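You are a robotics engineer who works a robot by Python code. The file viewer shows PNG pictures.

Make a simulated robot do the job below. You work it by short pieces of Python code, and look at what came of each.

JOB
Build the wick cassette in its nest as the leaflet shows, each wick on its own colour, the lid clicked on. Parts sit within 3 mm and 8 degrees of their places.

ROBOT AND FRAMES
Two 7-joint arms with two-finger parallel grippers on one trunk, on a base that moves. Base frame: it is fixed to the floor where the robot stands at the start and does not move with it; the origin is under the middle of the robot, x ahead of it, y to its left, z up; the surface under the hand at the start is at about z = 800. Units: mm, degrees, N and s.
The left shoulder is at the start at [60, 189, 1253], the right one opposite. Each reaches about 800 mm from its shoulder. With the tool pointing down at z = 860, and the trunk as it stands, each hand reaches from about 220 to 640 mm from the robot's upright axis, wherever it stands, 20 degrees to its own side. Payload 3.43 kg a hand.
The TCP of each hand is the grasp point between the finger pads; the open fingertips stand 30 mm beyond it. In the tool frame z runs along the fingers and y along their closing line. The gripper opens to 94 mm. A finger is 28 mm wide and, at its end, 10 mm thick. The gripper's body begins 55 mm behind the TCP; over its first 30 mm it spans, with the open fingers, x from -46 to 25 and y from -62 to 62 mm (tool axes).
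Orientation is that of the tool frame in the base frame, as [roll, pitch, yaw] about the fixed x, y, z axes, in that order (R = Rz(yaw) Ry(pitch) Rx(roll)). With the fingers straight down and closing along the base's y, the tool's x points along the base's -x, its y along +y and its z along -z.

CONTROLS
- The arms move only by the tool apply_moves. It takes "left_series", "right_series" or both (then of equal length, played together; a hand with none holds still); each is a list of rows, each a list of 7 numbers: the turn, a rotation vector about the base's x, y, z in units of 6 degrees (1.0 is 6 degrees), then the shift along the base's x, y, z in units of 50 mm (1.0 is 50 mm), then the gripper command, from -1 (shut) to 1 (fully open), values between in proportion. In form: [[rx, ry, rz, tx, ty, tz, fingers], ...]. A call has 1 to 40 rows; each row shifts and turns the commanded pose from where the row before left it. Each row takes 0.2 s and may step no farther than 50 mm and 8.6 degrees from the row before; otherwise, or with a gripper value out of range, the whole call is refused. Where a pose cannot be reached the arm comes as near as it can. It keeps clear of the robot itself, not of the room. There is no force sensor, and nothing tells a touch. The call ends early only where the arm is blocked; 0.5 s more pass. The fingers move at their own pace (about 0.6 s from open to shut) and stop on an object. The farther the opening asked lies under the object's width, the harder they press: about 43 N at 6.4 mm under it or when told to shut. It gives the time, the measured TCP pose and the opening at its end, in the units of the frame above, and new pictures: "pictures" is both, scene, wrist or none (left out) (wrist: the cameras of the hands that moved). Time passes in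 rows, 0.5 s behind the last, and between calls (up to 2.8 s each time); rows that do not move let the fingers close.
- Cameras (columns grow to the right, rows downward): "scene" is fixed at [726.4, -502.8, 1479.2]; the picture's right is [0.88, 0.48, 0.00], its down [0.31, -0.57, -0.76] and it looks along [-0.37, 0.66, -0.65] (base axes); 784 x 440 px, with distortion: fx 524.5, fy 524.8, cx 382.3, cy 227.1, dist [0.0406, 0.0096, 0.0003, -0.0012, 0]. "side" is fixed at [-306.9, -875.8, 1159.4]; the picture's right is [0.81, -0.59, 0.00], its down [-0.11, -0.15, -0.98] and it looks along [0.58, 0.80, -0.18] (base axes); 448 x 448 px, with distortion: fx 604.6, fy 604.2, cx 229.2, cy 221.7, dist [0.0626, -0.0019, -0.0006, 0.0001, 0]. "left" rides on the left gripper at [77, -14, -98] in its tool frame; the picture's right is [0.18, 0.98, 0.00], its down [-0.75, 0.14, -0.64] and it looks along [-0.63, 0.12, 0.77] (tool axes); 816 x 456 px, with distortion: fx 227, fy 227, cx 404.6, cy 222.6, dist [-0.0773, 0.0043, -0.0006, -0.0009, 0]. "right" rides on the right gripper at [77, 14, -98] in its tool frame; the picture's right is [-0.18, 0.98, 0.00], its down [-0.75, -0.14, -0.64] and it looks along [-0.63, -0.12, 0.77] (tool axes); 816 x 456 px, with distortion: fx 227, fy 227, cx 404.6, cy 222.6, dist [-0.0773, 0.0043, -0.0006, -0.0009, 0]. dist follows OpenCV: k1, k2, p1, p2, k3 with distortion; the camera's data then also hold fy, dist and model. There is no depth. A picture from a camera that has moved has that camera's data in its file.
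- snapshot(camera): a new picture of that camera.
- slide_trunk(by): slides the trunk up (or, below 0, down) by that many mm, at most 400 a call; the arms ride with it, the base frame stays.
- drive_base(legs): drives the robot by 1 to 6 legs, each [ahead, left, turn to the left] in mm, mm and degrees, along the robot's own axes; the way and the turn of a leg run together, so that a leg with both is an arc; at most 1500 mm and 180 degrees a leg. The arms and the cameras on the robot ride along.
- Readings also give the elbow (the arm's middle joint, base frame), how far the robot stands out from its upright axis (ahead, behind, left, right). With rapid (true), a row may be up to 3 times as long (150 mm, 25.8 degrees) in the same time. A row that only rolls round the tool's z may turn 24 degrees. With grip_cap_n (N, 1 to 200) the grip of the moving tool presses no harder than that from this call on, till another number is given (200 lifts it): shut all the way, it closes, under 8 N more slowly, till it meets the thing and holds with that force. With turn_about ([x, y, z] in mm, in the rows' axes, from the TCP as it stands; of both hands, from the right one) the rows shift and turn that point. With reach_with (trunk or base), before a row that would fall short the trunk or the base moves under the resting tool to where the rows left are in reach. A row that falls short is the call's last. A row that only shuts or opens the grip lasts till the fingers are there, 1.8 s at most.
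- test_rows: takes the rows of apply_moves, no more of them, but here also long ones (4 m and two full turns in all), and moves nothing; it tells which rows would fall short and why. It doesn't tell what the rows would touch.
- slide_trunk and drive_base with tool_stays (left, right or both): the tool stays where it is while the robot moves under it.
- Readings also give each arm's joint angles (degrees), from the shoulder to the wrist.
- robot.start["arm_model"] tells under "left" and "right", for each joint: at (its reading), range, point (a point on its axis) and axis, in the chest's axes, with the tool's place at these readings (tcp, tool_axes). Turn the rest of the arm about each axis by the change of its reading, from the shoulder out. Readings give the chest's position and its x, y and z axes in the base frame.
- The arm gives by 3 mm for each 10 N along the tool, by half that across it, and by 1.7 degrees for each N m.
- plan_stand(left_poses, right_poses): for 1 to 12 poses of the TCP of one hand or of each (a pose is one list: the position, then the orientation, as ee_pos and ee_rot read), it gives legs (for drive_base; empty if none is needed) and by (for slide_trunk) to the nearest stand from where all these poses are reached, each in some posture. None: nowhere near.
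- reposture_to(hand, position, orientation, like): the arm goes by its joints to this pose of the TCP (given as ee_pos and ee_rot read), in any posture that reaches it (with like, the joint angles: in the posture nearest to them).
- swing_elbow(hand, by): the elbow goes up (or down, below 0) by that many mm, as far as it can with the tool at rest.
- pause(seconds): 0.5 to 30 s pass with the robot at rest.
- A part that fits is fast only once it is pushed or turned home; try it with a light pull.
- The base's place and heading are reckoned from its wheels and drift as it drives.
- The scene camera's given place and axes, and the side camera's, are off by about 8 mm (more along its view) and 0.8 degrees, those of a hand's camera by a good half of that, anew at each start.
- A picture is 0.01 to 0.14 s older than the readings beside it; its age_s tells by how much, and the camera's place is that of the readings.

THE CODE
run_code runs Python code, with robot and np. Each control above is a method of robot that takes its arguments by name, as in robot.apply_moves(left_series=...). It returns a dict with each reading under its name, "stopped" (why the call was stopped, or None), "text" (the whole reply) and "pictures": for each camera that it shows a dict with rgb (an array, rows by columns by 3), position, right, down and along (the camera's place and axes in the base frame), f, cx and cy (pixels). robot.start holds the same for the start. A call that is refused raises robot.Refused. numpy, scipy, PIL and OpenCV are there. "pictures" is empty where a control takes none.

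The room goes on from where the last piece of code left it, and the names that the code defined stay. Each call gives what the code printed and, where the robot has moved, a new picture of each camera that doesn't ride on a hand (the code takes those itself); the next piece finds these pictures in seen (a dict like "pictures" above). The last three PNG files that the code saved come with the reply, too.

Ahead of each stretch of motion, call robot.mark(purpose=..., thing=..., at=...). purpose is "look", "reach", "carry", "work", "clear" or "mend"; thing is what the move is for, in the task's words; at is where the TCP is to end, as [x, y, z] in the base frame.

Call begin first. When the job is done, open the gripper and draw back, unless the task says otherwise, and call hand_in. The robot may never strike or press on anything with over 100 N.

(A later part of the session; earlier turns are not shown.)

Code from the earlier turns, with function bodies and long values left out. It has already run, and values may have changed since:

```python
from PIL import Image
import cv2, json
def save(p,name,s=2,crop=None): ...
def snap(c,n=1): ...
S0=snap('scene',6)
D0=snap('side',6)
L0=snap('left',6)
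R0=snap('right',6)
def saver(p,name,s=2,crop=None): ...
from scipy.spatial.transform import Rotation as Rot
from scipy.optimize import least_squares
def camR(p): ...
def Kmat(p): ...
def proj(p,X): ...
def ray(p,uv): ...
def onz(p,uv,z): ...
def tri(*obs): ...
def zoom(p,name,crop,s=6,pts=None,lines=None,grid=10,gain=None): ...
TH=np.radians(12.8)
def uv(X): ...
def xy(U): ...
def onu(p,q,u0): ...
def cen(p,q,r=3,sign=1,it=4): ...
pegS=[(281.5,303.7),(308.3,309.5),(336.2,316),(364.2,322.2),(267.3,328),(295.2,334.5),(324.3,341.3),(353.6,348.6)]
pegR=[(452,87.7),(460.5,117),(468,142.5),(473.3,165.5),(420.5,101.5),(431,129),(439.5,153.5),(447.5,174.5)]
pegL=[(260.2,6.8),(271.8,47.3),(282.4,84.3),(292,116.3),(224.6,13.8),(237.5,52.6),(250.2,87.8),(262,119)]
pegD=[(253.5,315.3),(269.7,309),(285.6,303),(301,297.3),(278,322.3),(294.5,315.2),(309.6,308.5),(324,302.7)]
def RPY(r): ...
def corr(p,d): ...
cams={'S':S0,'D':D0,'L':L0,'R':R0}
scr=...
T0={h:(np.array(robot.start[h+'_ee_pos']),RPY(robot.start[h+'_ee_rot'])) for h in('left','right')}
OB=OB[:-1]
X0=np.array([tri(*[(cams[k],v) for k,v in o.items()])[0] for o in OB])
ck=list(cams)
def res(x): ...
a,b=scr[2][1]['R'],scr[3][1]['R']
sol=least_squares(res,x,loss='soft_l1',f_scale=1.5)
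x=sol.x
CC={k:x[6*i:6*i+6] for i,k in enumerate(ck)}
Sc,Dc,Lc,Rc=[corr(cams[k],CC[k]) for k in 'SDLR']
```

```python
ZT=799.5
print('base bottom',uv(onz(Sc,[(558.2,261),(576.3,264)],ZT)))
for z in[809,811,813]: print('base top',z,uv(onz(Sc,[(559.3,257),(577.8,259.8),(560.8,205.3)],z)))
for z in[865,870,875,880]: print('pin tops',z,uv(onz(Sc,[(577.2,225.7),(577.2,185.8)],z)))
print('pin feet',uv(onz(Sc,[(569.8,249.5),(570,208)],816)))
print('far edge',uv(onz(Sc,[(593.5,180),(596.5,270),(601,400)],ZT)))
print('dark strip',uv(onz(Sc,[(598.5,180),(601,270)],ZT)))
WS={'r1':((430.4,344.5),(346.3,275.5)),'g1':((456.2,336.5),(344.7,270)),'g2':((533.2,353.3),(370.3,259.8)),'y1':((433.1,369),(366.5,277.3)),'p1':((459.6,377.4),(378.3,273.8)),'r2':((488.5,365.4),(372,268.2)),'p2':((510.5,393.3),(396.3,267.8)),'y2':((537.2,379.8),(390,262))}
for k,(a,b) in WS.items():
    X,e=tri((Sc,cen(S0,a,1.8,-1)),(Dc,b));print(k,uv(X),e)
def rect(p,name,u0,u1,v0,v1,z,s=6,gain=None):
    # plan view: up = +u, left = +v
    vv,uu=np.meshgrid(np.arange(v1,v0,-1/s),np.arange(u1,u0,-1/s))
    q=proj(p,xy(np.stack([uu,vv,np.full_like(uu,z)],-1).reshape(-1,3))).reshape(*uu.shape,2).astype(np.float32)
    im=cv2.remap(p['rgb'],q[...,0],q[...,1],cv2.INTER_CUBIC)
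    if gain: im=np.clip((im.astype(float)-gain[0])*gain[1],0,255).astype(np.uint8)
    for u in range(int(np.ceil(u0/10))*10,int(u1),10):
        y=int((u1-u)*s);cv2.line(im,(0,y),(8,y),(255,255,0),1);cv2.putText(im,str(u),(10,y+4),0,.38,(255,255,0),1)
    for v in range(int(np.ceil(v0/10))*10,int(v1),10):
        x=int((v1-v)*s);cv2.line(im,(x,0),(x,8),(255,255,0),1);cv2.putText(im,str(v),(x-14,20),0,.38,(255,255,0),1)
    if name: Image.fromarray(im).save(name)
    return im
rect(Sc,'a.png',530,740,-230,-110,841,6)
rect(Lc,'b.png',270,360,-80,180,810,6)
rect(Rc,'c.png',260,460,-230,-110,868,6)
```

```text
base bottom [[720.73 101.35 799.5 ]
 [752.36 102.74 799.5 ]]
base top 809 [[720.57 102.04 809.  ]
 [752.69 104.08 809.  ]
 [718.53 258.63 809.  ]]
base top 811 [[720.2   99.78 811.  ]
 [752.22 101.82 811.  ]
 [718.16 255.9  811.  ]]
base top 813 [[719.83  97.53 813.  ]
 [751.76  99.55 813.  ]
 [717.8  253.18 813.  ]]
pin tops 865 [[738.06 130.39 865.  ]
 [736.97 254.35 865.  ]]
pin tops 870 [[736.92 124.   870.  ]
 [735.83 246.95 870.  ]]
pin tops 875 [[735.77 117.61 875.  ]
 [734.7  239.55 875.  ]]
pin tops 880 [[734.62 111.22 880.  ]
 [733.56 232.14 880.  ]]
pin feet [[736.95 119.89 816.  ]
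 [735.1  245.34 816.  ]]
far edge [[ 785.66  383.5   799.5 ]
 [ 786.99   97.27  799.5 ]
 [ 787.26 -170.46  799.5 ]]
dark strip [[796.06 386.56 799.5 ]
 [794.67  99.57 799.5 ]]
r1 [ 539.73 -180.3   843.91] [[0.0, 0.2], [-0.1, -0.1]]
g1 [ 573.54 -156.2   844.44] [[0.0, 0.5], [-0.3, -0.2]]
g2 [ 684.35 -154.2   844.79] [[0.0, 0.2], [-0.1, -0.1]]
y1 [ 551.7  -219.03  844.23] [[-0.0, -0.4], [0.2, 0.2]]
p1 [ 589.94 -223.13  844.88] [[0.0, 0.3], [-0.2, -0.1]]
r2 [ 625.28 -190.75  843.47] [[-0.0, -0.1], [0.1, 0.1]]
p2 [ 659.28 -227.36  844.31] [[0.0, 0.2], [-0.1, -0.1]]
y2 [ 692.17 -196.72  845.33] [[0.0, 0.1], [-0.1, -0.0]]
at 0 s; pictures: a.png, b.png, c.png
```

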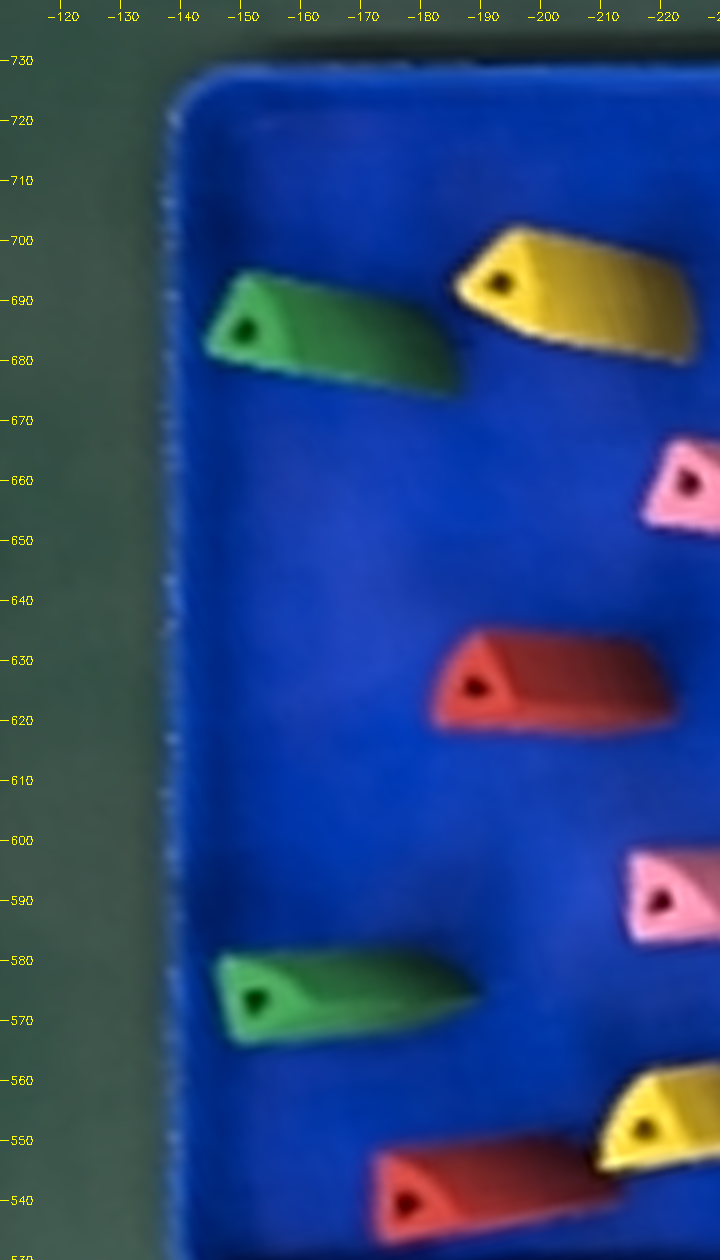

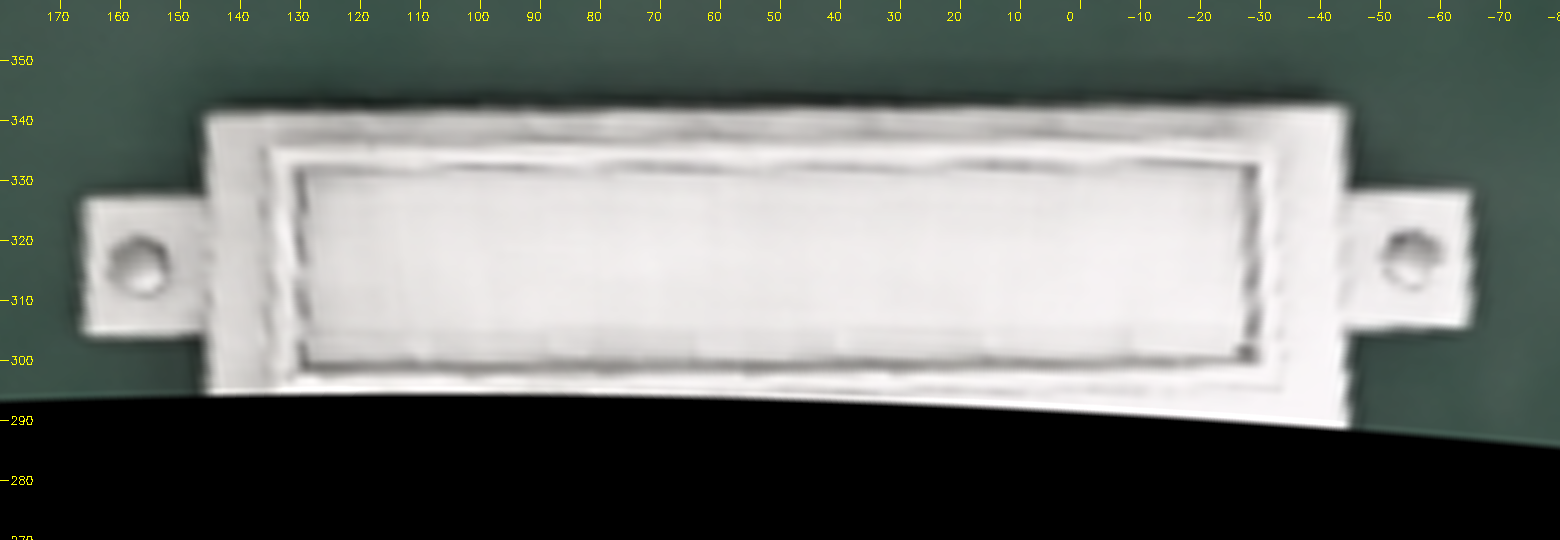

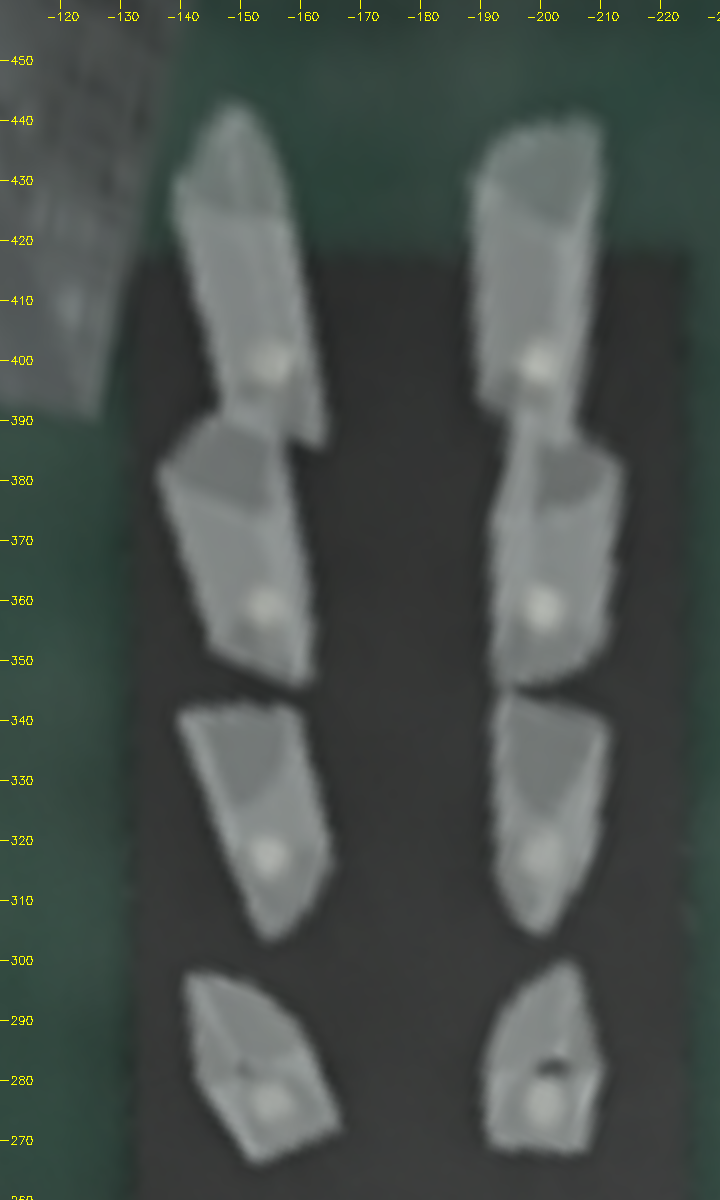

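```python
zoom(D0,'a.png',(10,340,230,448),6,grid=10,gain=(0,2.5))
zoom(R0,'b.png',(0,170,260,456),5,grid=10,gain=(60,1.6))
zoom(S0,'c.png',(540,0,784,440),3,grid=10,gain=(80,1.7))
print(uv(onz(Sc,[(258,137.5),(337,150)],0)))
def onv(p,q,v0):
    d=ray(p,q);n=np.array([-np.sin(TH),np.cos(TH),0]);t=(v0-p['position']@n)/(d@n)
    return uv(p['position']+d*t[:,None])
vw=uv(onz(Sc,[(258,137.5),(337,150)],0))[:,1].mean();print(onv(Sc,[(257,119.7),(345,133.8)],vw))
# gripper rail corners in tool frame
def totool(T,X): return (np.array(X)-T[0])@T[1]
print(totool(T0['right'],tri((Sc,(189,160)),(Dc,(317.3,106.3)))[0]),totool(T0['right'],tri((Sc,(152,133)),(Dc,(293.5,92.5)))[0]))
```

```text
[[-698.55 1497.28    0.  ]
 [-257.44 1504.34    0.  ]]
[[-688.38 1500.81  105.59]
 [-208.03 1500.81  106.16]]
[-22.44 -46.55 -57.4 ] [ 23.4  -45.53 -75.74]
at 0 s; pictures: a.png, b.png, c.png
```

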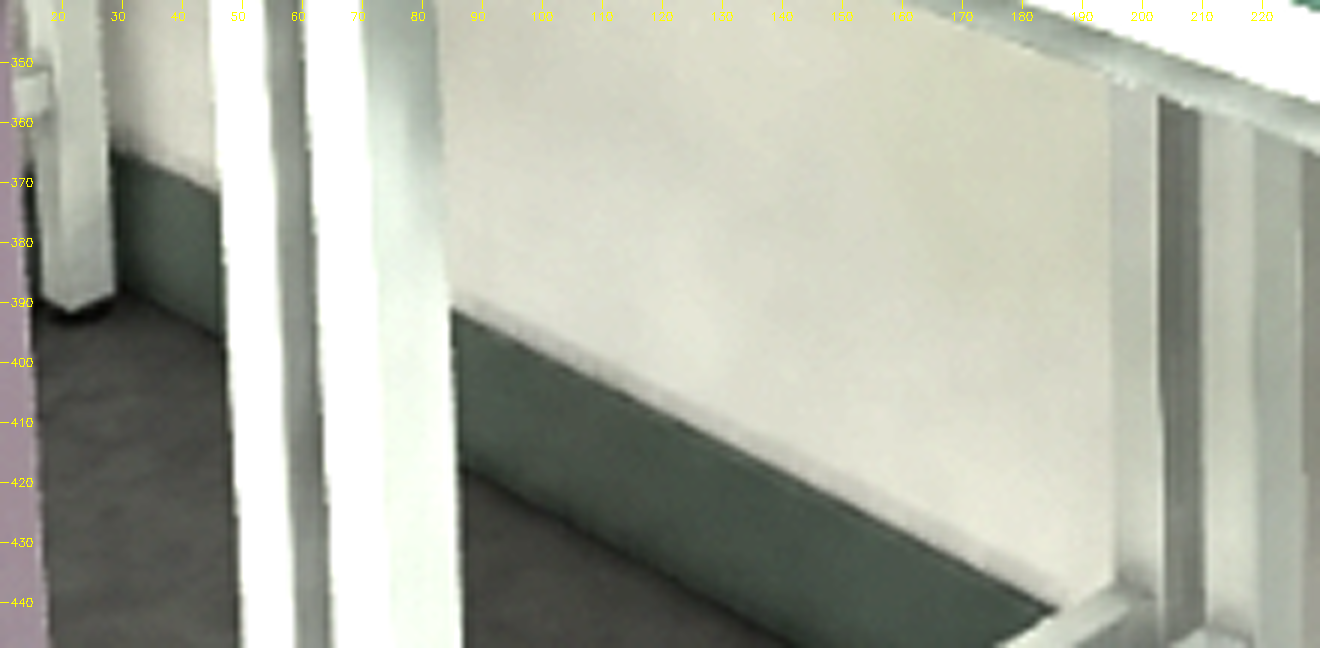

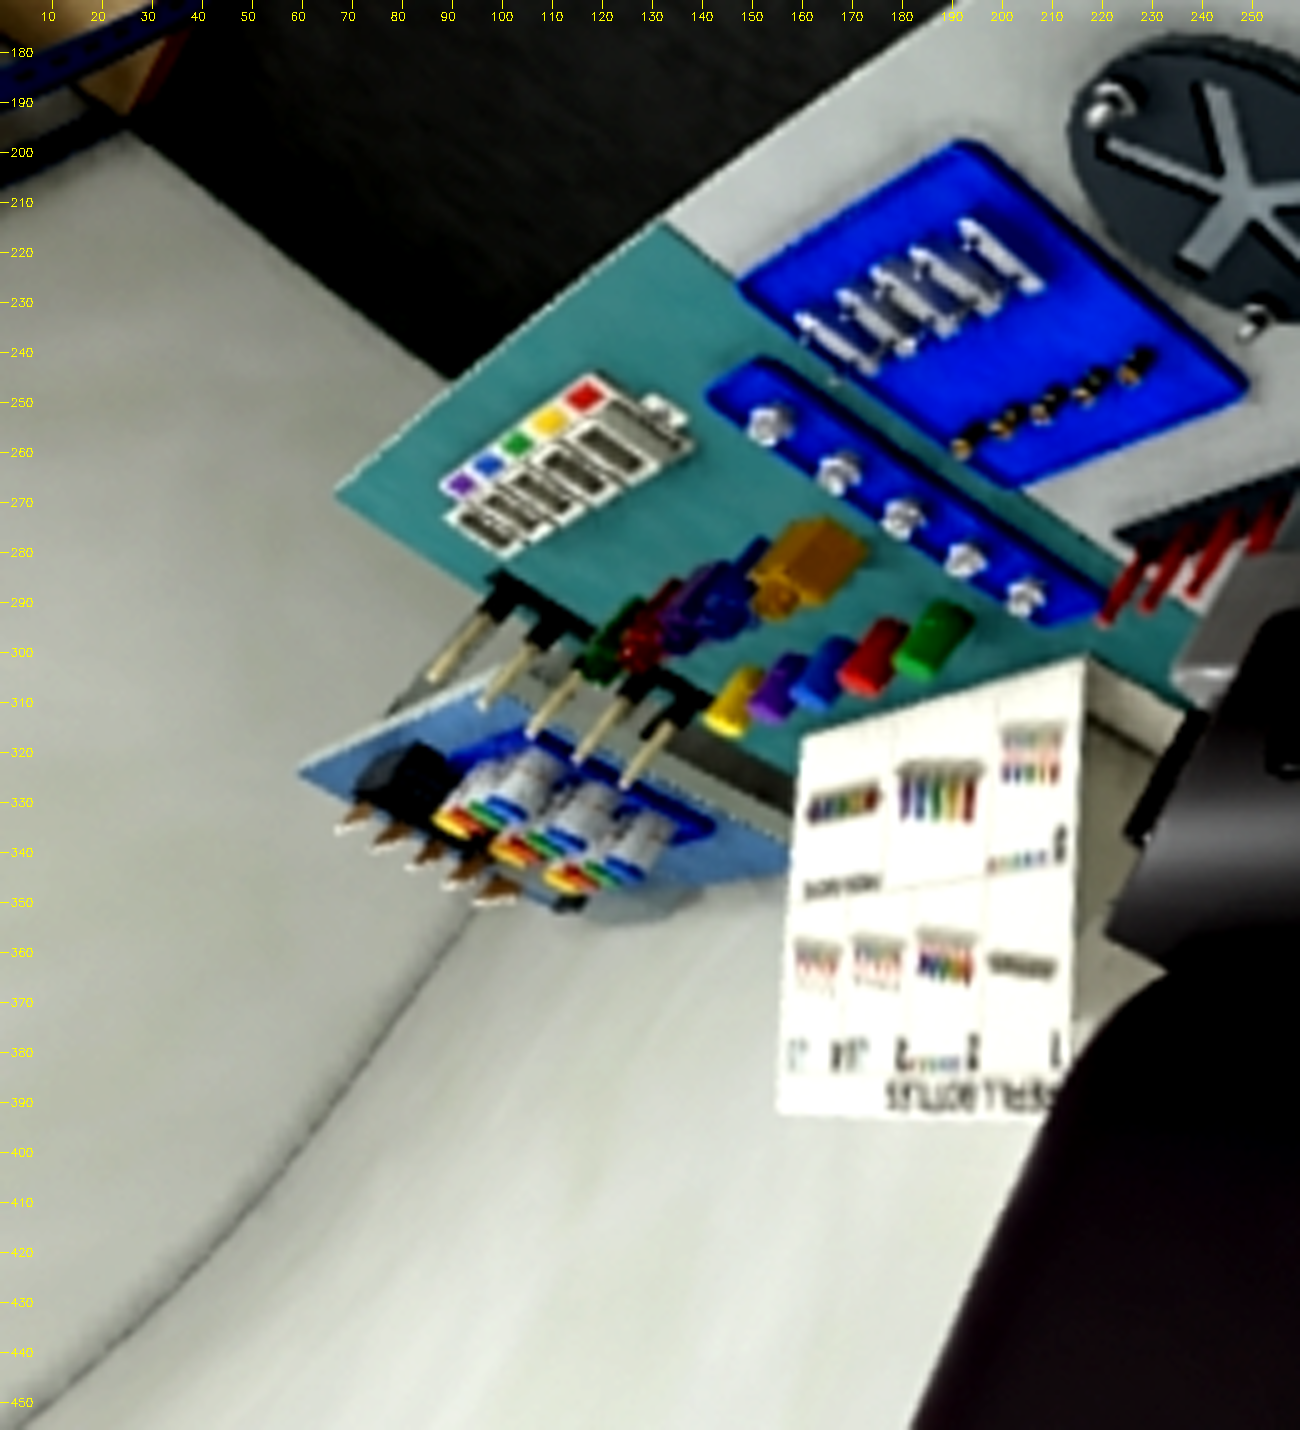

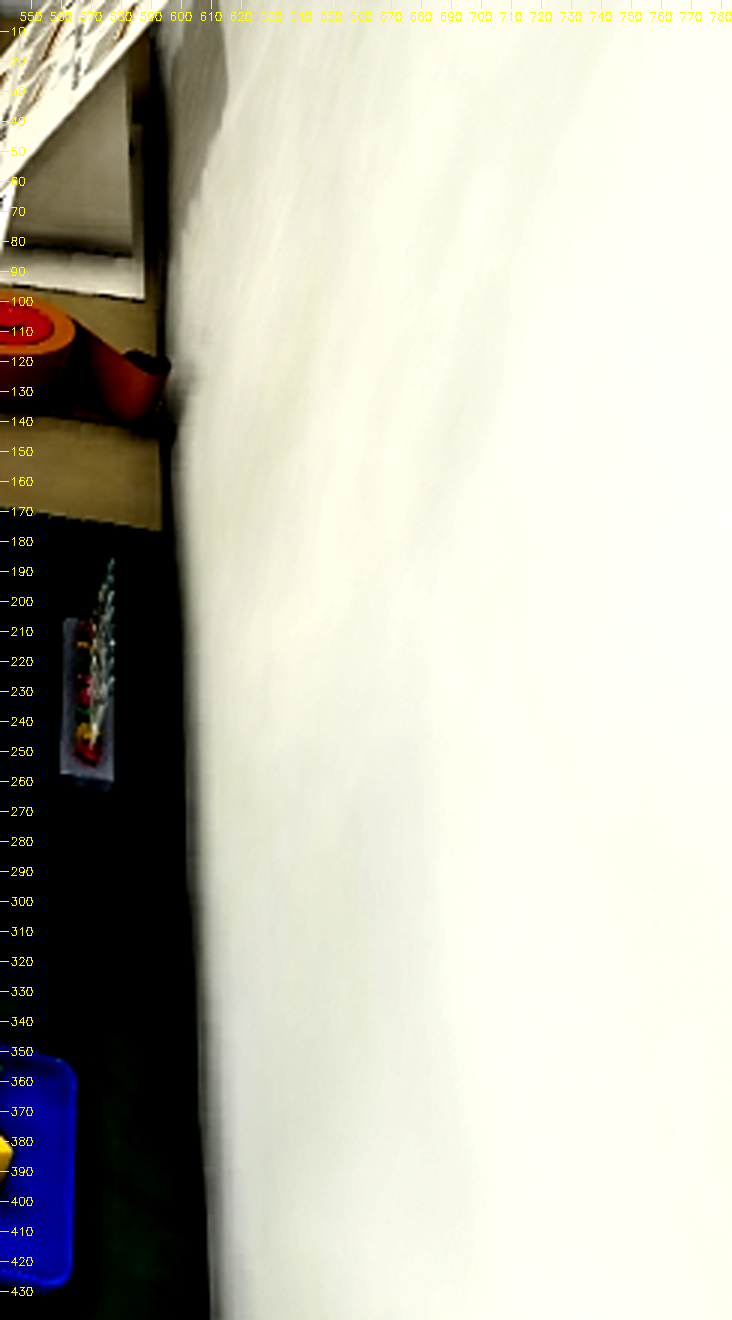

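```python
print('skirt bottom',uv(onz(Dc,[(31,388),(47,396.5),(87,417),(120,434),(143,446.5)],0)))
print('skirt top',uv(onz(Dc,[(29,364.5),(85,391),(130,413),(185,441)],106)))
print('back legs',onv(Dc,[(195,400),(202.5,400),(210,400),(218.5,400),(226.5,400)],380))
print('right wall',uv(onz(Rc,[(26,195.5),(60,222),(90,245.5)],106)))
vw2=uv(onz(Rc,[(26,195.5),(60,222),(90,245.5)],106))[:,1].mean()
print('corner',onv(Rc,[(94,353),(74,380),(50,411),(20,441)],vw2-10))
AM=robot.start['arm_model']
def fk(h,q):
    m=AM[h];R=np.eye(3);t=np.zeros(3);pts=[];axs=[]
    for i in range(7):
        a=R@np.array(m['axis'][i]);a/=np.linalg.norm(a);p=R@np.array(m['point'][i])+t;pts.append(p);axs.append(a)
        Q=Rot.from_rotvec(a*np.radians(q[i]-m['at'][i])).as_matrix();R=Q@R;t=Q@(t-p)+p
    return R@np.array(m['tcp'])+t,R@np.array(m['tool_axes']).T,np.array(pts),np.array(axs)
def ik(h,p,R,q0,w=.02):
    lo,hi=np.array(AM[h]['range']).T
    def f(q):
        a,b,_,_=fk(h,q);return np.r_[a-p,np.degrees(Rot.from_matrix(b@R.T).as_rotvec())*4,(q-q0)*w]
    s=least_squares(f,np.clip(q0,lo+1,hi-1),bounds=(lo,hi));return s.x,np.linalg.norm(s.fun[:6])
def Rz(a): return Rot.from_euler('z',a,degrees=True).as_matrix()
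def down(ax):  # tool pointing down, tool x at heading ax (base frame)
    return RPY([180,0,ax])
def tochest(st,p,R,dz=0):
    Q=Rz(-st[2]);return Q@(np.array(p)-[st[0],st[1],1253+dz]),Q@R
qL=np.array(AM['left']['at']);qR=np.array(AM['right']['at'])
for st in [(126.5,75,0),(150,80,0),(170,85,0)]:
  for z in (832,1110):
    for dz in (0,60):
      p,R=tochest(st,xy([735.5,180,z]),down(102.8),dz);q,e=ik('left',p,R,qL);print(st,z,dz,q.round(0),round(e,1),fk('left',q)[2][3].round(0))
```

```text
skirt bottom [[ 779.67 1475.16    0.  ]
 [ 780.2  1353.49    0.  ]
 [ 785.43 1083.99    0.  ]
 [ 789.44  887.35    0.  ]
 [ 789.54  759.15    0.  ]]
skirt top [[ 777.81 1477.53  106.  ]
 [ 783.92 1088.24  106.  ]
 [ 785.77  821.67  106.  ]
 [ 784.11  540.54  106.  ]]
back legs [[671.6  380.   343.55]
 [702.64 380.   331.79]
 [734.58 380.   319.7 ]
 [771.91 380.   305.57]
 [808.2  380.   291.86]]
right wall [[ -366.13 -3172.94   106.  ]
 [  -66.12 -3155.94   106.  ]
 [  218.8  -3161.67   106.  ]]
corner [[  803.84 -3173.51   790.18]
 [  801.23 -3173.51  1016.55]
 [  802.63 -3173.51  1234.6 ]
 [  802.34 -3173.51  1381.59]]
(126.5, 75, 0) 832 0 [  9.  82.   8.  56.  -0.  35. -86.] 0.0 [371. 236. -13.]
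(126.5, 75, 0) 832 60 [  9.  97.   2.  44.  -0.  37. -86.] 0.0 [363. 235. -80.]
(126.5, 75, 0) 1110 0 [  9.  46.   4.  76.  -0.  55. -86.] 0.0 [312. 227. 189.]
(126.5, 75, 0) 1110 60 [  9.  49.   9.  74.  -0.  48. -86.] 0.0 [329. 230. 157.]
(150, 80, 0) 832 0 [  8.  77.  12.  63.  -0.  29. -86.] 0.0 [369. 235.   5.]
(150, 80, 0) 832 60 [  8.  90.   8.  52.  -0.  29. -86.] 0.0 [366. 235. -57.]
(150, 80, 0) 1110 0 [  8.  39.   9.  80.  -0.  51. -86.] 0.0 [297. 224. 204.]
(150, 80, 0) 1110 60 [  8.  44.  12.  80.  -0.  44. -86.] 0.0 [318. 227. 174.]
(170, 85, 0) 832 0 [  8.  73.  15.  68.  -0.  24. -85.] 0.0 [367. 233.  17.]
(170, 85, 0) 832 60 [  8.  86.  12.  58.  -0.  24. -85.] 0.0 [367. 233. -43.]
(170, 85, 0) 1110 0 [  8.  35.  11.  86.  -0.  48. -85.] 0.0 [285. 222. 216.]
(170, 85, 0) 1110 60 [  8.  40.  14.  85.  -0.  40. -85.] 0.0 [308. 225. 186.]
at 0 s; pictures: none, as the robot has not moved
```

```python
zoom(D0,'a.png',(135,278,240,320),14,grid=5,gain=(30,1.5))
zoom(S0,'b.png',(298,195,373,285),13,grid=5,gain=(60,1.4))
zoom(R0,'c.png',(500,10,655,100),10,grid=5,gain=(60,1.7))
```

```text
at 0 s; pictures: a.png, b.png, c.png
```

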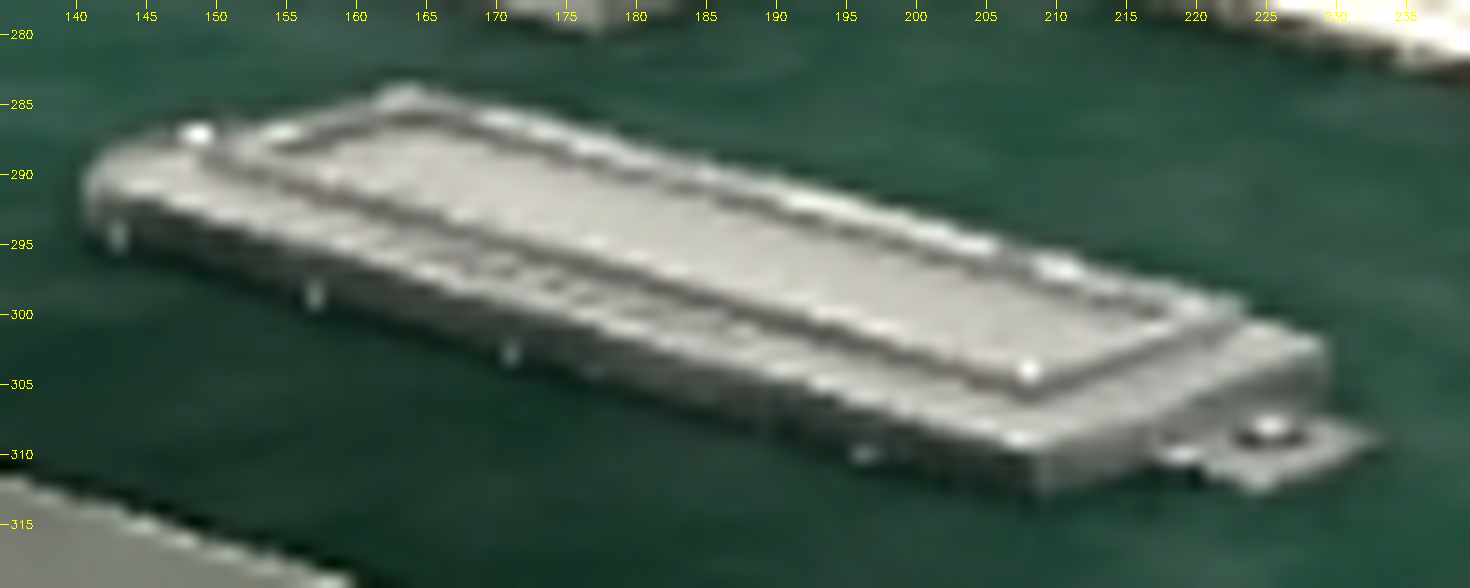

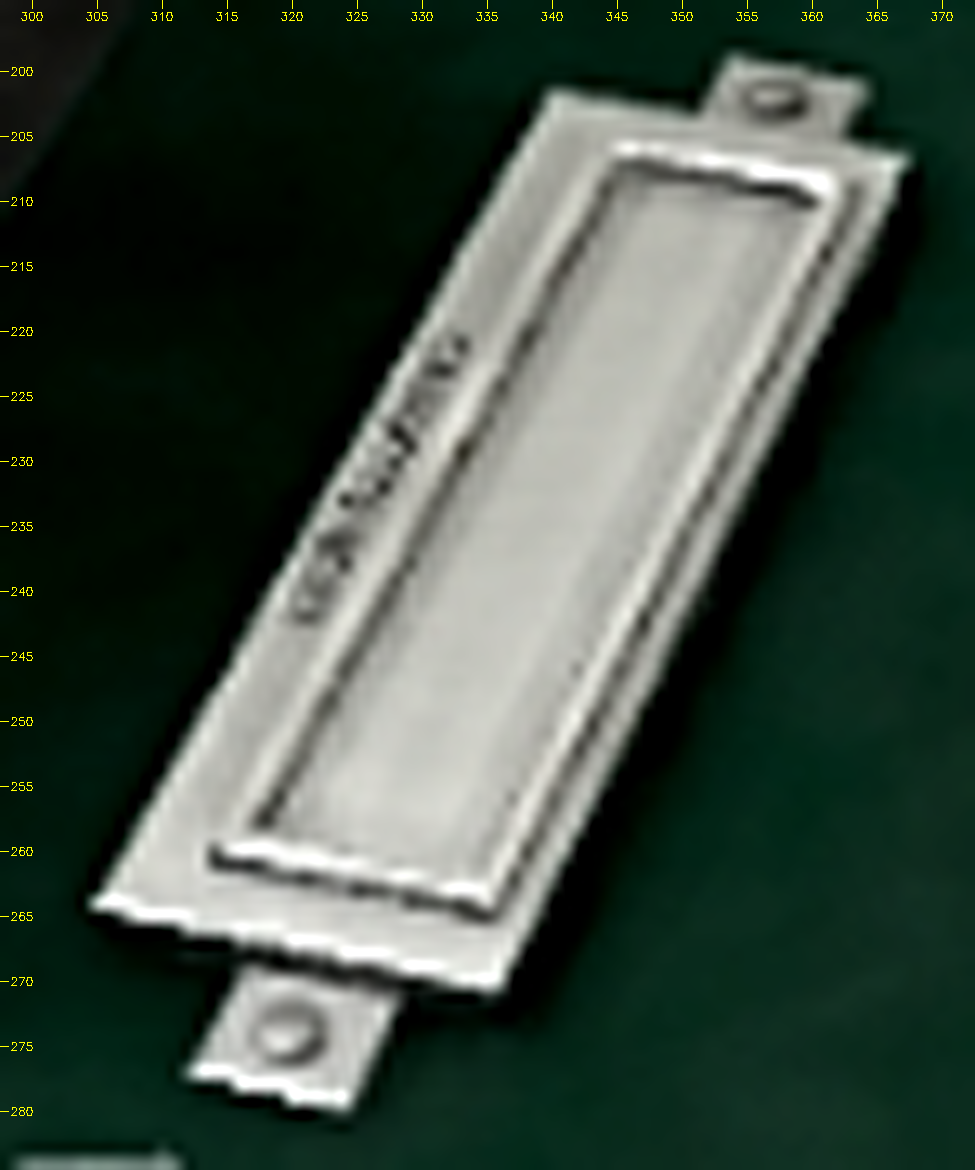

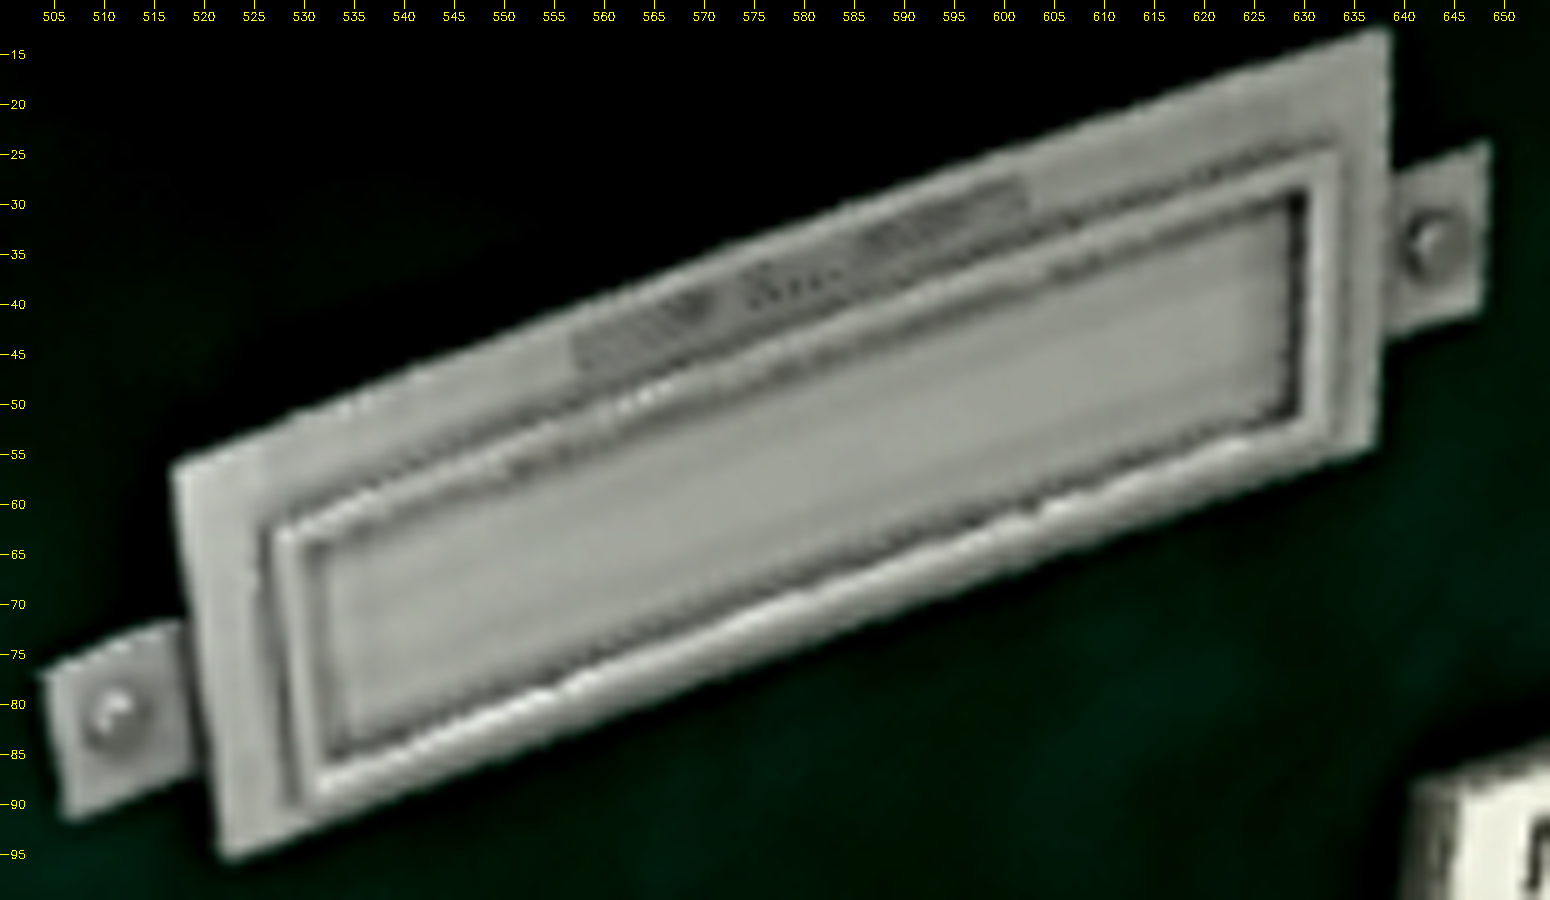

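```python
from scipy.spatial.transform import Slerp
from scipy.interpolate import PchipInterpolator
CMD={h:dict(p=np.array(robot.start[h+'_ee_pos'],float),R=down(180),w=94.) for h in('left','right')}
LAST=robot.start
LOG=[]
def gcmd(w): return float(np.clip(w/47.-1,-1,1))
def rows_from(h,poses):
    c=CMD[h];p,R=c['p'],c['R'];rows=[]
    for (p2,R2,w) in poses:
        rv=np.degrees(Rot.from_matrix(R2@R.T).as_rotvec())
        rows.append([float(a) for a in list(rv/6)+list((p2-p)/50)]+[gcmd(w)]);p,R=p2,R2
    return rows
def path(h,wps,vmax=42,wmax=8.2,n=None,nmin=2,acc=14,aacc=3.5):
    """wps: list of (p,R or rotvec-deg relative to previous,w). smooth curve through them, eased at both ends"""
    c=CMD[h];ps=[c['p']];Rs=[c['R']];ws=[c['w']];rvs=[]
    for p,R,w in wps:
        ps.append(ps[-1] if p is None else np.array(p,float))
        if R is None: rv=np.zeros(3)
        elif np.shape(R)==(3,): rv=np.radians(R)
        else: rv=Rot.from_matrix(R@Rs[-1].T).as_rotvec()
        rvs.append(rv);Rs.append(Rot.from_rotvec(rv).as_matrix()@Rs[-1]);ws.append(ws[-1] if w is None else w)
    ps=np.array(ps);ang=np.r_[0,np.cumsum([np.degrees(np.linalg.norm(r)) for r in rvs])]
    seg=np.maximum(np.maximum(np.linalg.norm(np.diff(ps,axis=0),axis=1)/vmax,np.diff(ang)/wmax),1e-3);s=np.r_[0,np.cumsum(seg)]
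    fp=PchipInterpolator(s,ps);fa=PchipInterpolator(s,ang)
    ss=np.linspace(0,s[-1],800);pp=fp(ss);aa=fa(ss)
    dl=np.maximum(np.maximum(np.linalg.norm(np.diff(pp,axis=0),axis=1)/vmax,np.diff(aa)/wmax),1e-9);L=np.r_[0,np.cumsum(dl)]
    a=min(acc/vmax,1.)
    N=nmin
    while True:
        st=np.minimum(1,np.minimum(a*(np.arange(N)+.7),a*(N-np.arange(N)-.3)))
        if st.sum()>=L[-1] and (n is None or N>=n): break
        N+=1
    Ls=np.cumsum(st)/st.sum()*L[-1];out=[]
    for l in Ls:
        si=np.interp(l,L,ss);k=min(np.searchsorted(s,si,side='right')-1,len(rvs)-1)
        f=0 if ang[k+1]-ang[k]<1e-9 else (fa(si)-ang[k])/(ang[k+1]-ang[k])
        out.append((fp(si),Rot.from_rotvec(rvs[k]*f).as_matrix()@Rs[k],float(np.interp(si,s,ws))))
    out[-1]=(ps[-1],Rs[-1],ws[-1])
    return out
def show(r):
    print('t',r.get('time_s'),'stopped',r.get('stopped'))
    for h in('left','right'):
        if h+'_ee_pos' in r:
            R=RPY(r[h+'_ee_rot']);print(' ',h,'uv',uv(r[h+'_ee_pos']).round(1),'-cmd',(uv(r[h+'_ee_pos'])-uv(CMD[h]['p'])).round(1),'rot-cmd',np.degrees(Rot.from_matrix(R@CMD[h]['R'].T).as_rotvec()).round(2),'w',r[h+'_gripper_width'],'q',r[h+'_joint angles'])
def play(left=None,right=None,test=False,quiet=False,**kw):
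    global LAST
    D={h:list(v) for h,v in(('left',left),('right',right)) if v}
    N=max(len(v) for v in D.values())
    for v in D.values(): v+= [v[-1]]*(N-len(v))
    rows={h+'_series':rows_from(h,v) for h,v in D.items()}
    if test:
        t=robot.test_rows(**{k:v[:40] for k,v in rows.items()})['text'];print(N,'rows:',t);return t
    for i in range(0,N,40):
        r=robot.apply_moves(**{k:v[i:i+40] for k,v in rows.items()},**kw)
        for h,v in D.items():
            e=v[min(i+40,N)-1];CMD[h].update(p=np.array(e[0]),R=e[1],w=e[2])
        if r['stopped']: print(r['text']);break
    LAST=r;LOG.append((r['time_s'],{h:dict(CMD[h]) for h in CMD},{k:v for k,v in r.items() if k not in('pictures',)}))
    if not quiet: show(r)
    return r
def shot(c):
    p=dict(robot.snapshot(camera=c)['pictures'][c])
    if c in CMD:
        p['cmd']=(CMD[c]['p'].copy(),CMD[c]['R'].copy());p['ee']=(np.array(LAST[c+'_ee_pos']),RPY(LAST[c+'_ee_rot']));p['w']=LAST[c+'_gripper_width'];p['q']=LAST[c+'_joint angles']
    p['cam']=c;p['t']=LAST['time_s'];return p
pl=path('left',[((500,252,1128),down(102.8),50)])
t=play(left=pl,test=True)
if 'every row' in t:
    robot.mark(purpose='reach',thing='pin base of the cassette',at=[500,252,1128])
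    r=play(left=pl);print(r['text'])
    L1=shot('left');save(L1,'a.png')
```

```text
13 rows: every row is in reach
t 3.1 stopped None
  left uv [ 542.2  135.6 1127.6] -cmd [-1.2  0.7 -0.4] rot-cmd [ 0.12 -0.08  0.2 ] w 50.1 q [8.2, 30.7, 11.9, 87.9, -0.1, 49.3, -85.3]
  right uv [ 271.8 -218.7 1115.4] -cmd [-1.8  1.   0.2] rot-cmd [-0.1  0.1  0. ] w 93.9 q [-8.0, -3.3, 29.1, 124.4, 0.0, 29.8, 8.0]
time_s: 3.1
left_ee_pos: [498.7, 252.4, 1127.6]
left_ee_rot: [179.9, -0.1, 103.0]
left_gripper_width: 50.1
left_joint angles: [8.2, 30.7, 11.9, 87.9, -0.1, 49.3, -85.3]
left_elbow: [274.2, 217.9, 1480.5]
right_ee_pos: [313.5, -153.0, 1115.4]
right_ee_rot: [-179.9, -0.1, -180.0]
right_gripper_width: 93.9
right_joint angles: [-8.0, -3.3, 29.1, 124.4, 0.0, 29.8, 8.0]
right_elbow: [151.5, -172.6, 1537.0]
left joints allow a turn about the tool's z of: [80.0, -250.0]
trunk travel left (down, up): [-825.0, 165.0]
robot x, y, heading: [3.3, 1.9, -0.2]
stands out: [552.0, 230.0, 352.0, 263.0]
chest position: [1.6, 0.6, 1252.9]
chest axes: [[1.0, 0.0, -0.0014], [0.0, 1.0, -0.0003], [0.0014, 0.0003, 1.0]]
at 3 s; pictures: scene, side, a.png
```

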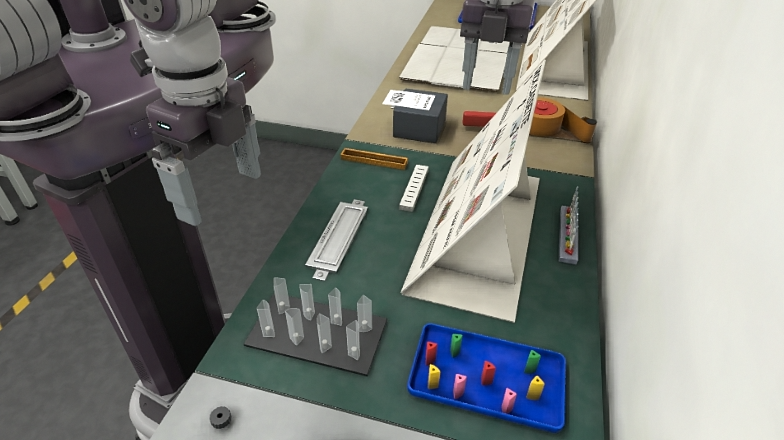

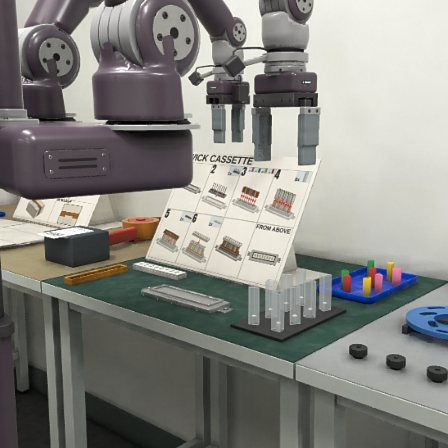

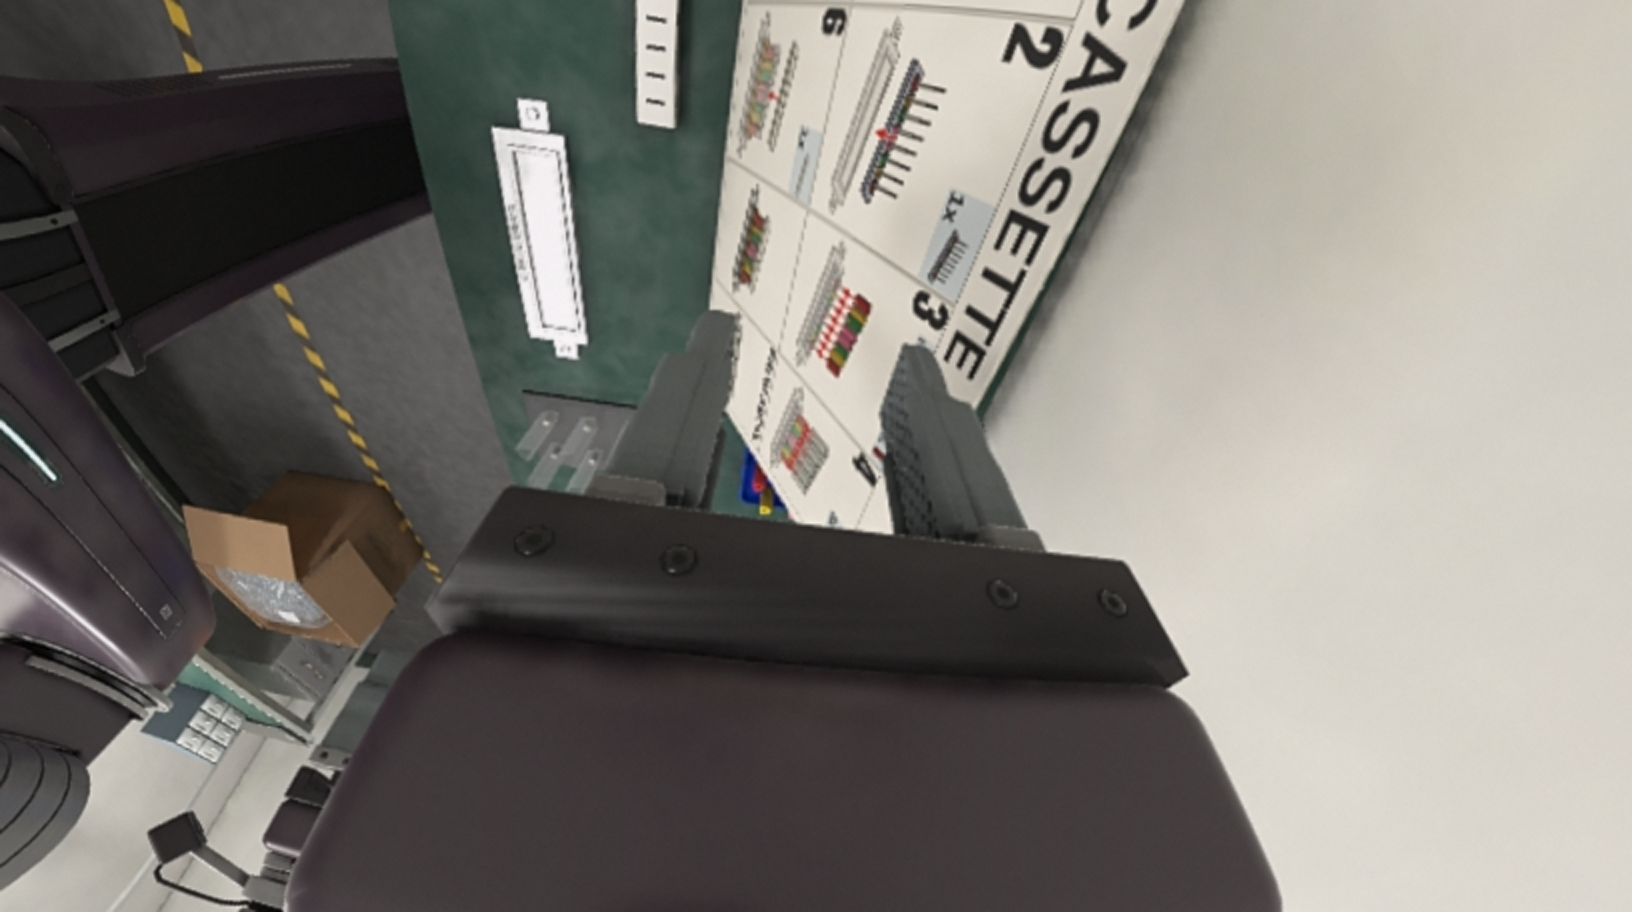

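```python
R1=shot('right');S1=shot('scene');D1=shot('side')
saver(R1,'b.png',6,(520,95,800,310))
print('legs',onu(Dc,[(279.5,400),(297,400),(60,320),(68,320),(82,320)],222).round(0).tolist())
def drive(legs):
    global LAST
    a=np.array(LAST['robot x, y, heading']);r=robot.drive_base(legs=legs);b=np.array(r['robot x, y, heading'])
    Q=Rz(b[2]-a[2])
    for h in CMD:
        CMD[h]['p']=Q@(CMD[h]['p']-[a[0],a[1],0])+[b[0],b[1],0];CMD[h]['R']=Q@CMD[h]['R']
    LAST=r;print(a,'->',b);show(r);return r
robot.mark(purpose='reach',thing='pin base of the cassette',at=[650,332,1128])
r=drive([[150,80,0]]);print(r['text'])
L2=shot('left');R2=shot('right');S2=shot('scene');D2=shot('side');save(L2,'a.png');save(R2,'c.png')
```

```text
legs [[222.0, -255.0, 723.0], [222.0, -287.0, 734.0], [222.0, 346.0, 714.0], [222.0, 315.0, 721.0], [222.0, 263.0, 733.0]]
[ 3.3  1.9 -0.2] -> [153.2  78.2  -0.1]
t 5.0 stopped None
  left uv [ 712.7  182.5 1125.1] -cmd [ 6.4  5.5 -2.9] rot-cmd [ 0.05  0.22 -0.1 ] w 50.1 q [8.3, 30.9, 11.8, 87.7, -0.1, 49.6, -85.4]
  right uv [ 441.4 -172.5 1114.7] -cmd [ 4.3  5.5 -0.5] rot-cmd [-0.1  0.2 -0.1] w 93.9 q [-8.0, -3.1, 29.1, 124.3, 0.0, 29.8, 8.0]
time_s: 5.0
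left_ee_pos: [654.5, 335.9, 1125.1]
left_ee_rot: [-179.8, -0.1, 102.8]
left_gripper_width: 50.1
left_joint angles: [8.3, 30.9, 11.8, 87.7, -0.1, 49.6, -85.4]
left_elbow: [425.5, 300.5, 1483.7]
right_ee_pos: [468.6, -70.4, 1114.7]
right_ee_rot: [-179.9, -0.2, -180.0]
right_gripper_width: 93.9
right_joint angles: [-8.0, -3.1, 29.1, 124.3, 0.0, 29.8, 8.0]
right_elbow: [304.1, -93.4, 1537.8]
trunk travel left (down, up): [-825.0, 165.0]
robot x, y, heading: [153.2, 78.2, -0.1]
stands out: [554.0, 259.0, 353.0, 262.0]
chest position: [154.2, 82.8, 1253.1]
chest axes: [[1.0, -0.0001, -0.0031], [0.0001, 1.0, -0.0008], [0.0031, 0.0008, 1.0]]
at 5 s; pictures: scene, side, b.png, a.png, c.png
```

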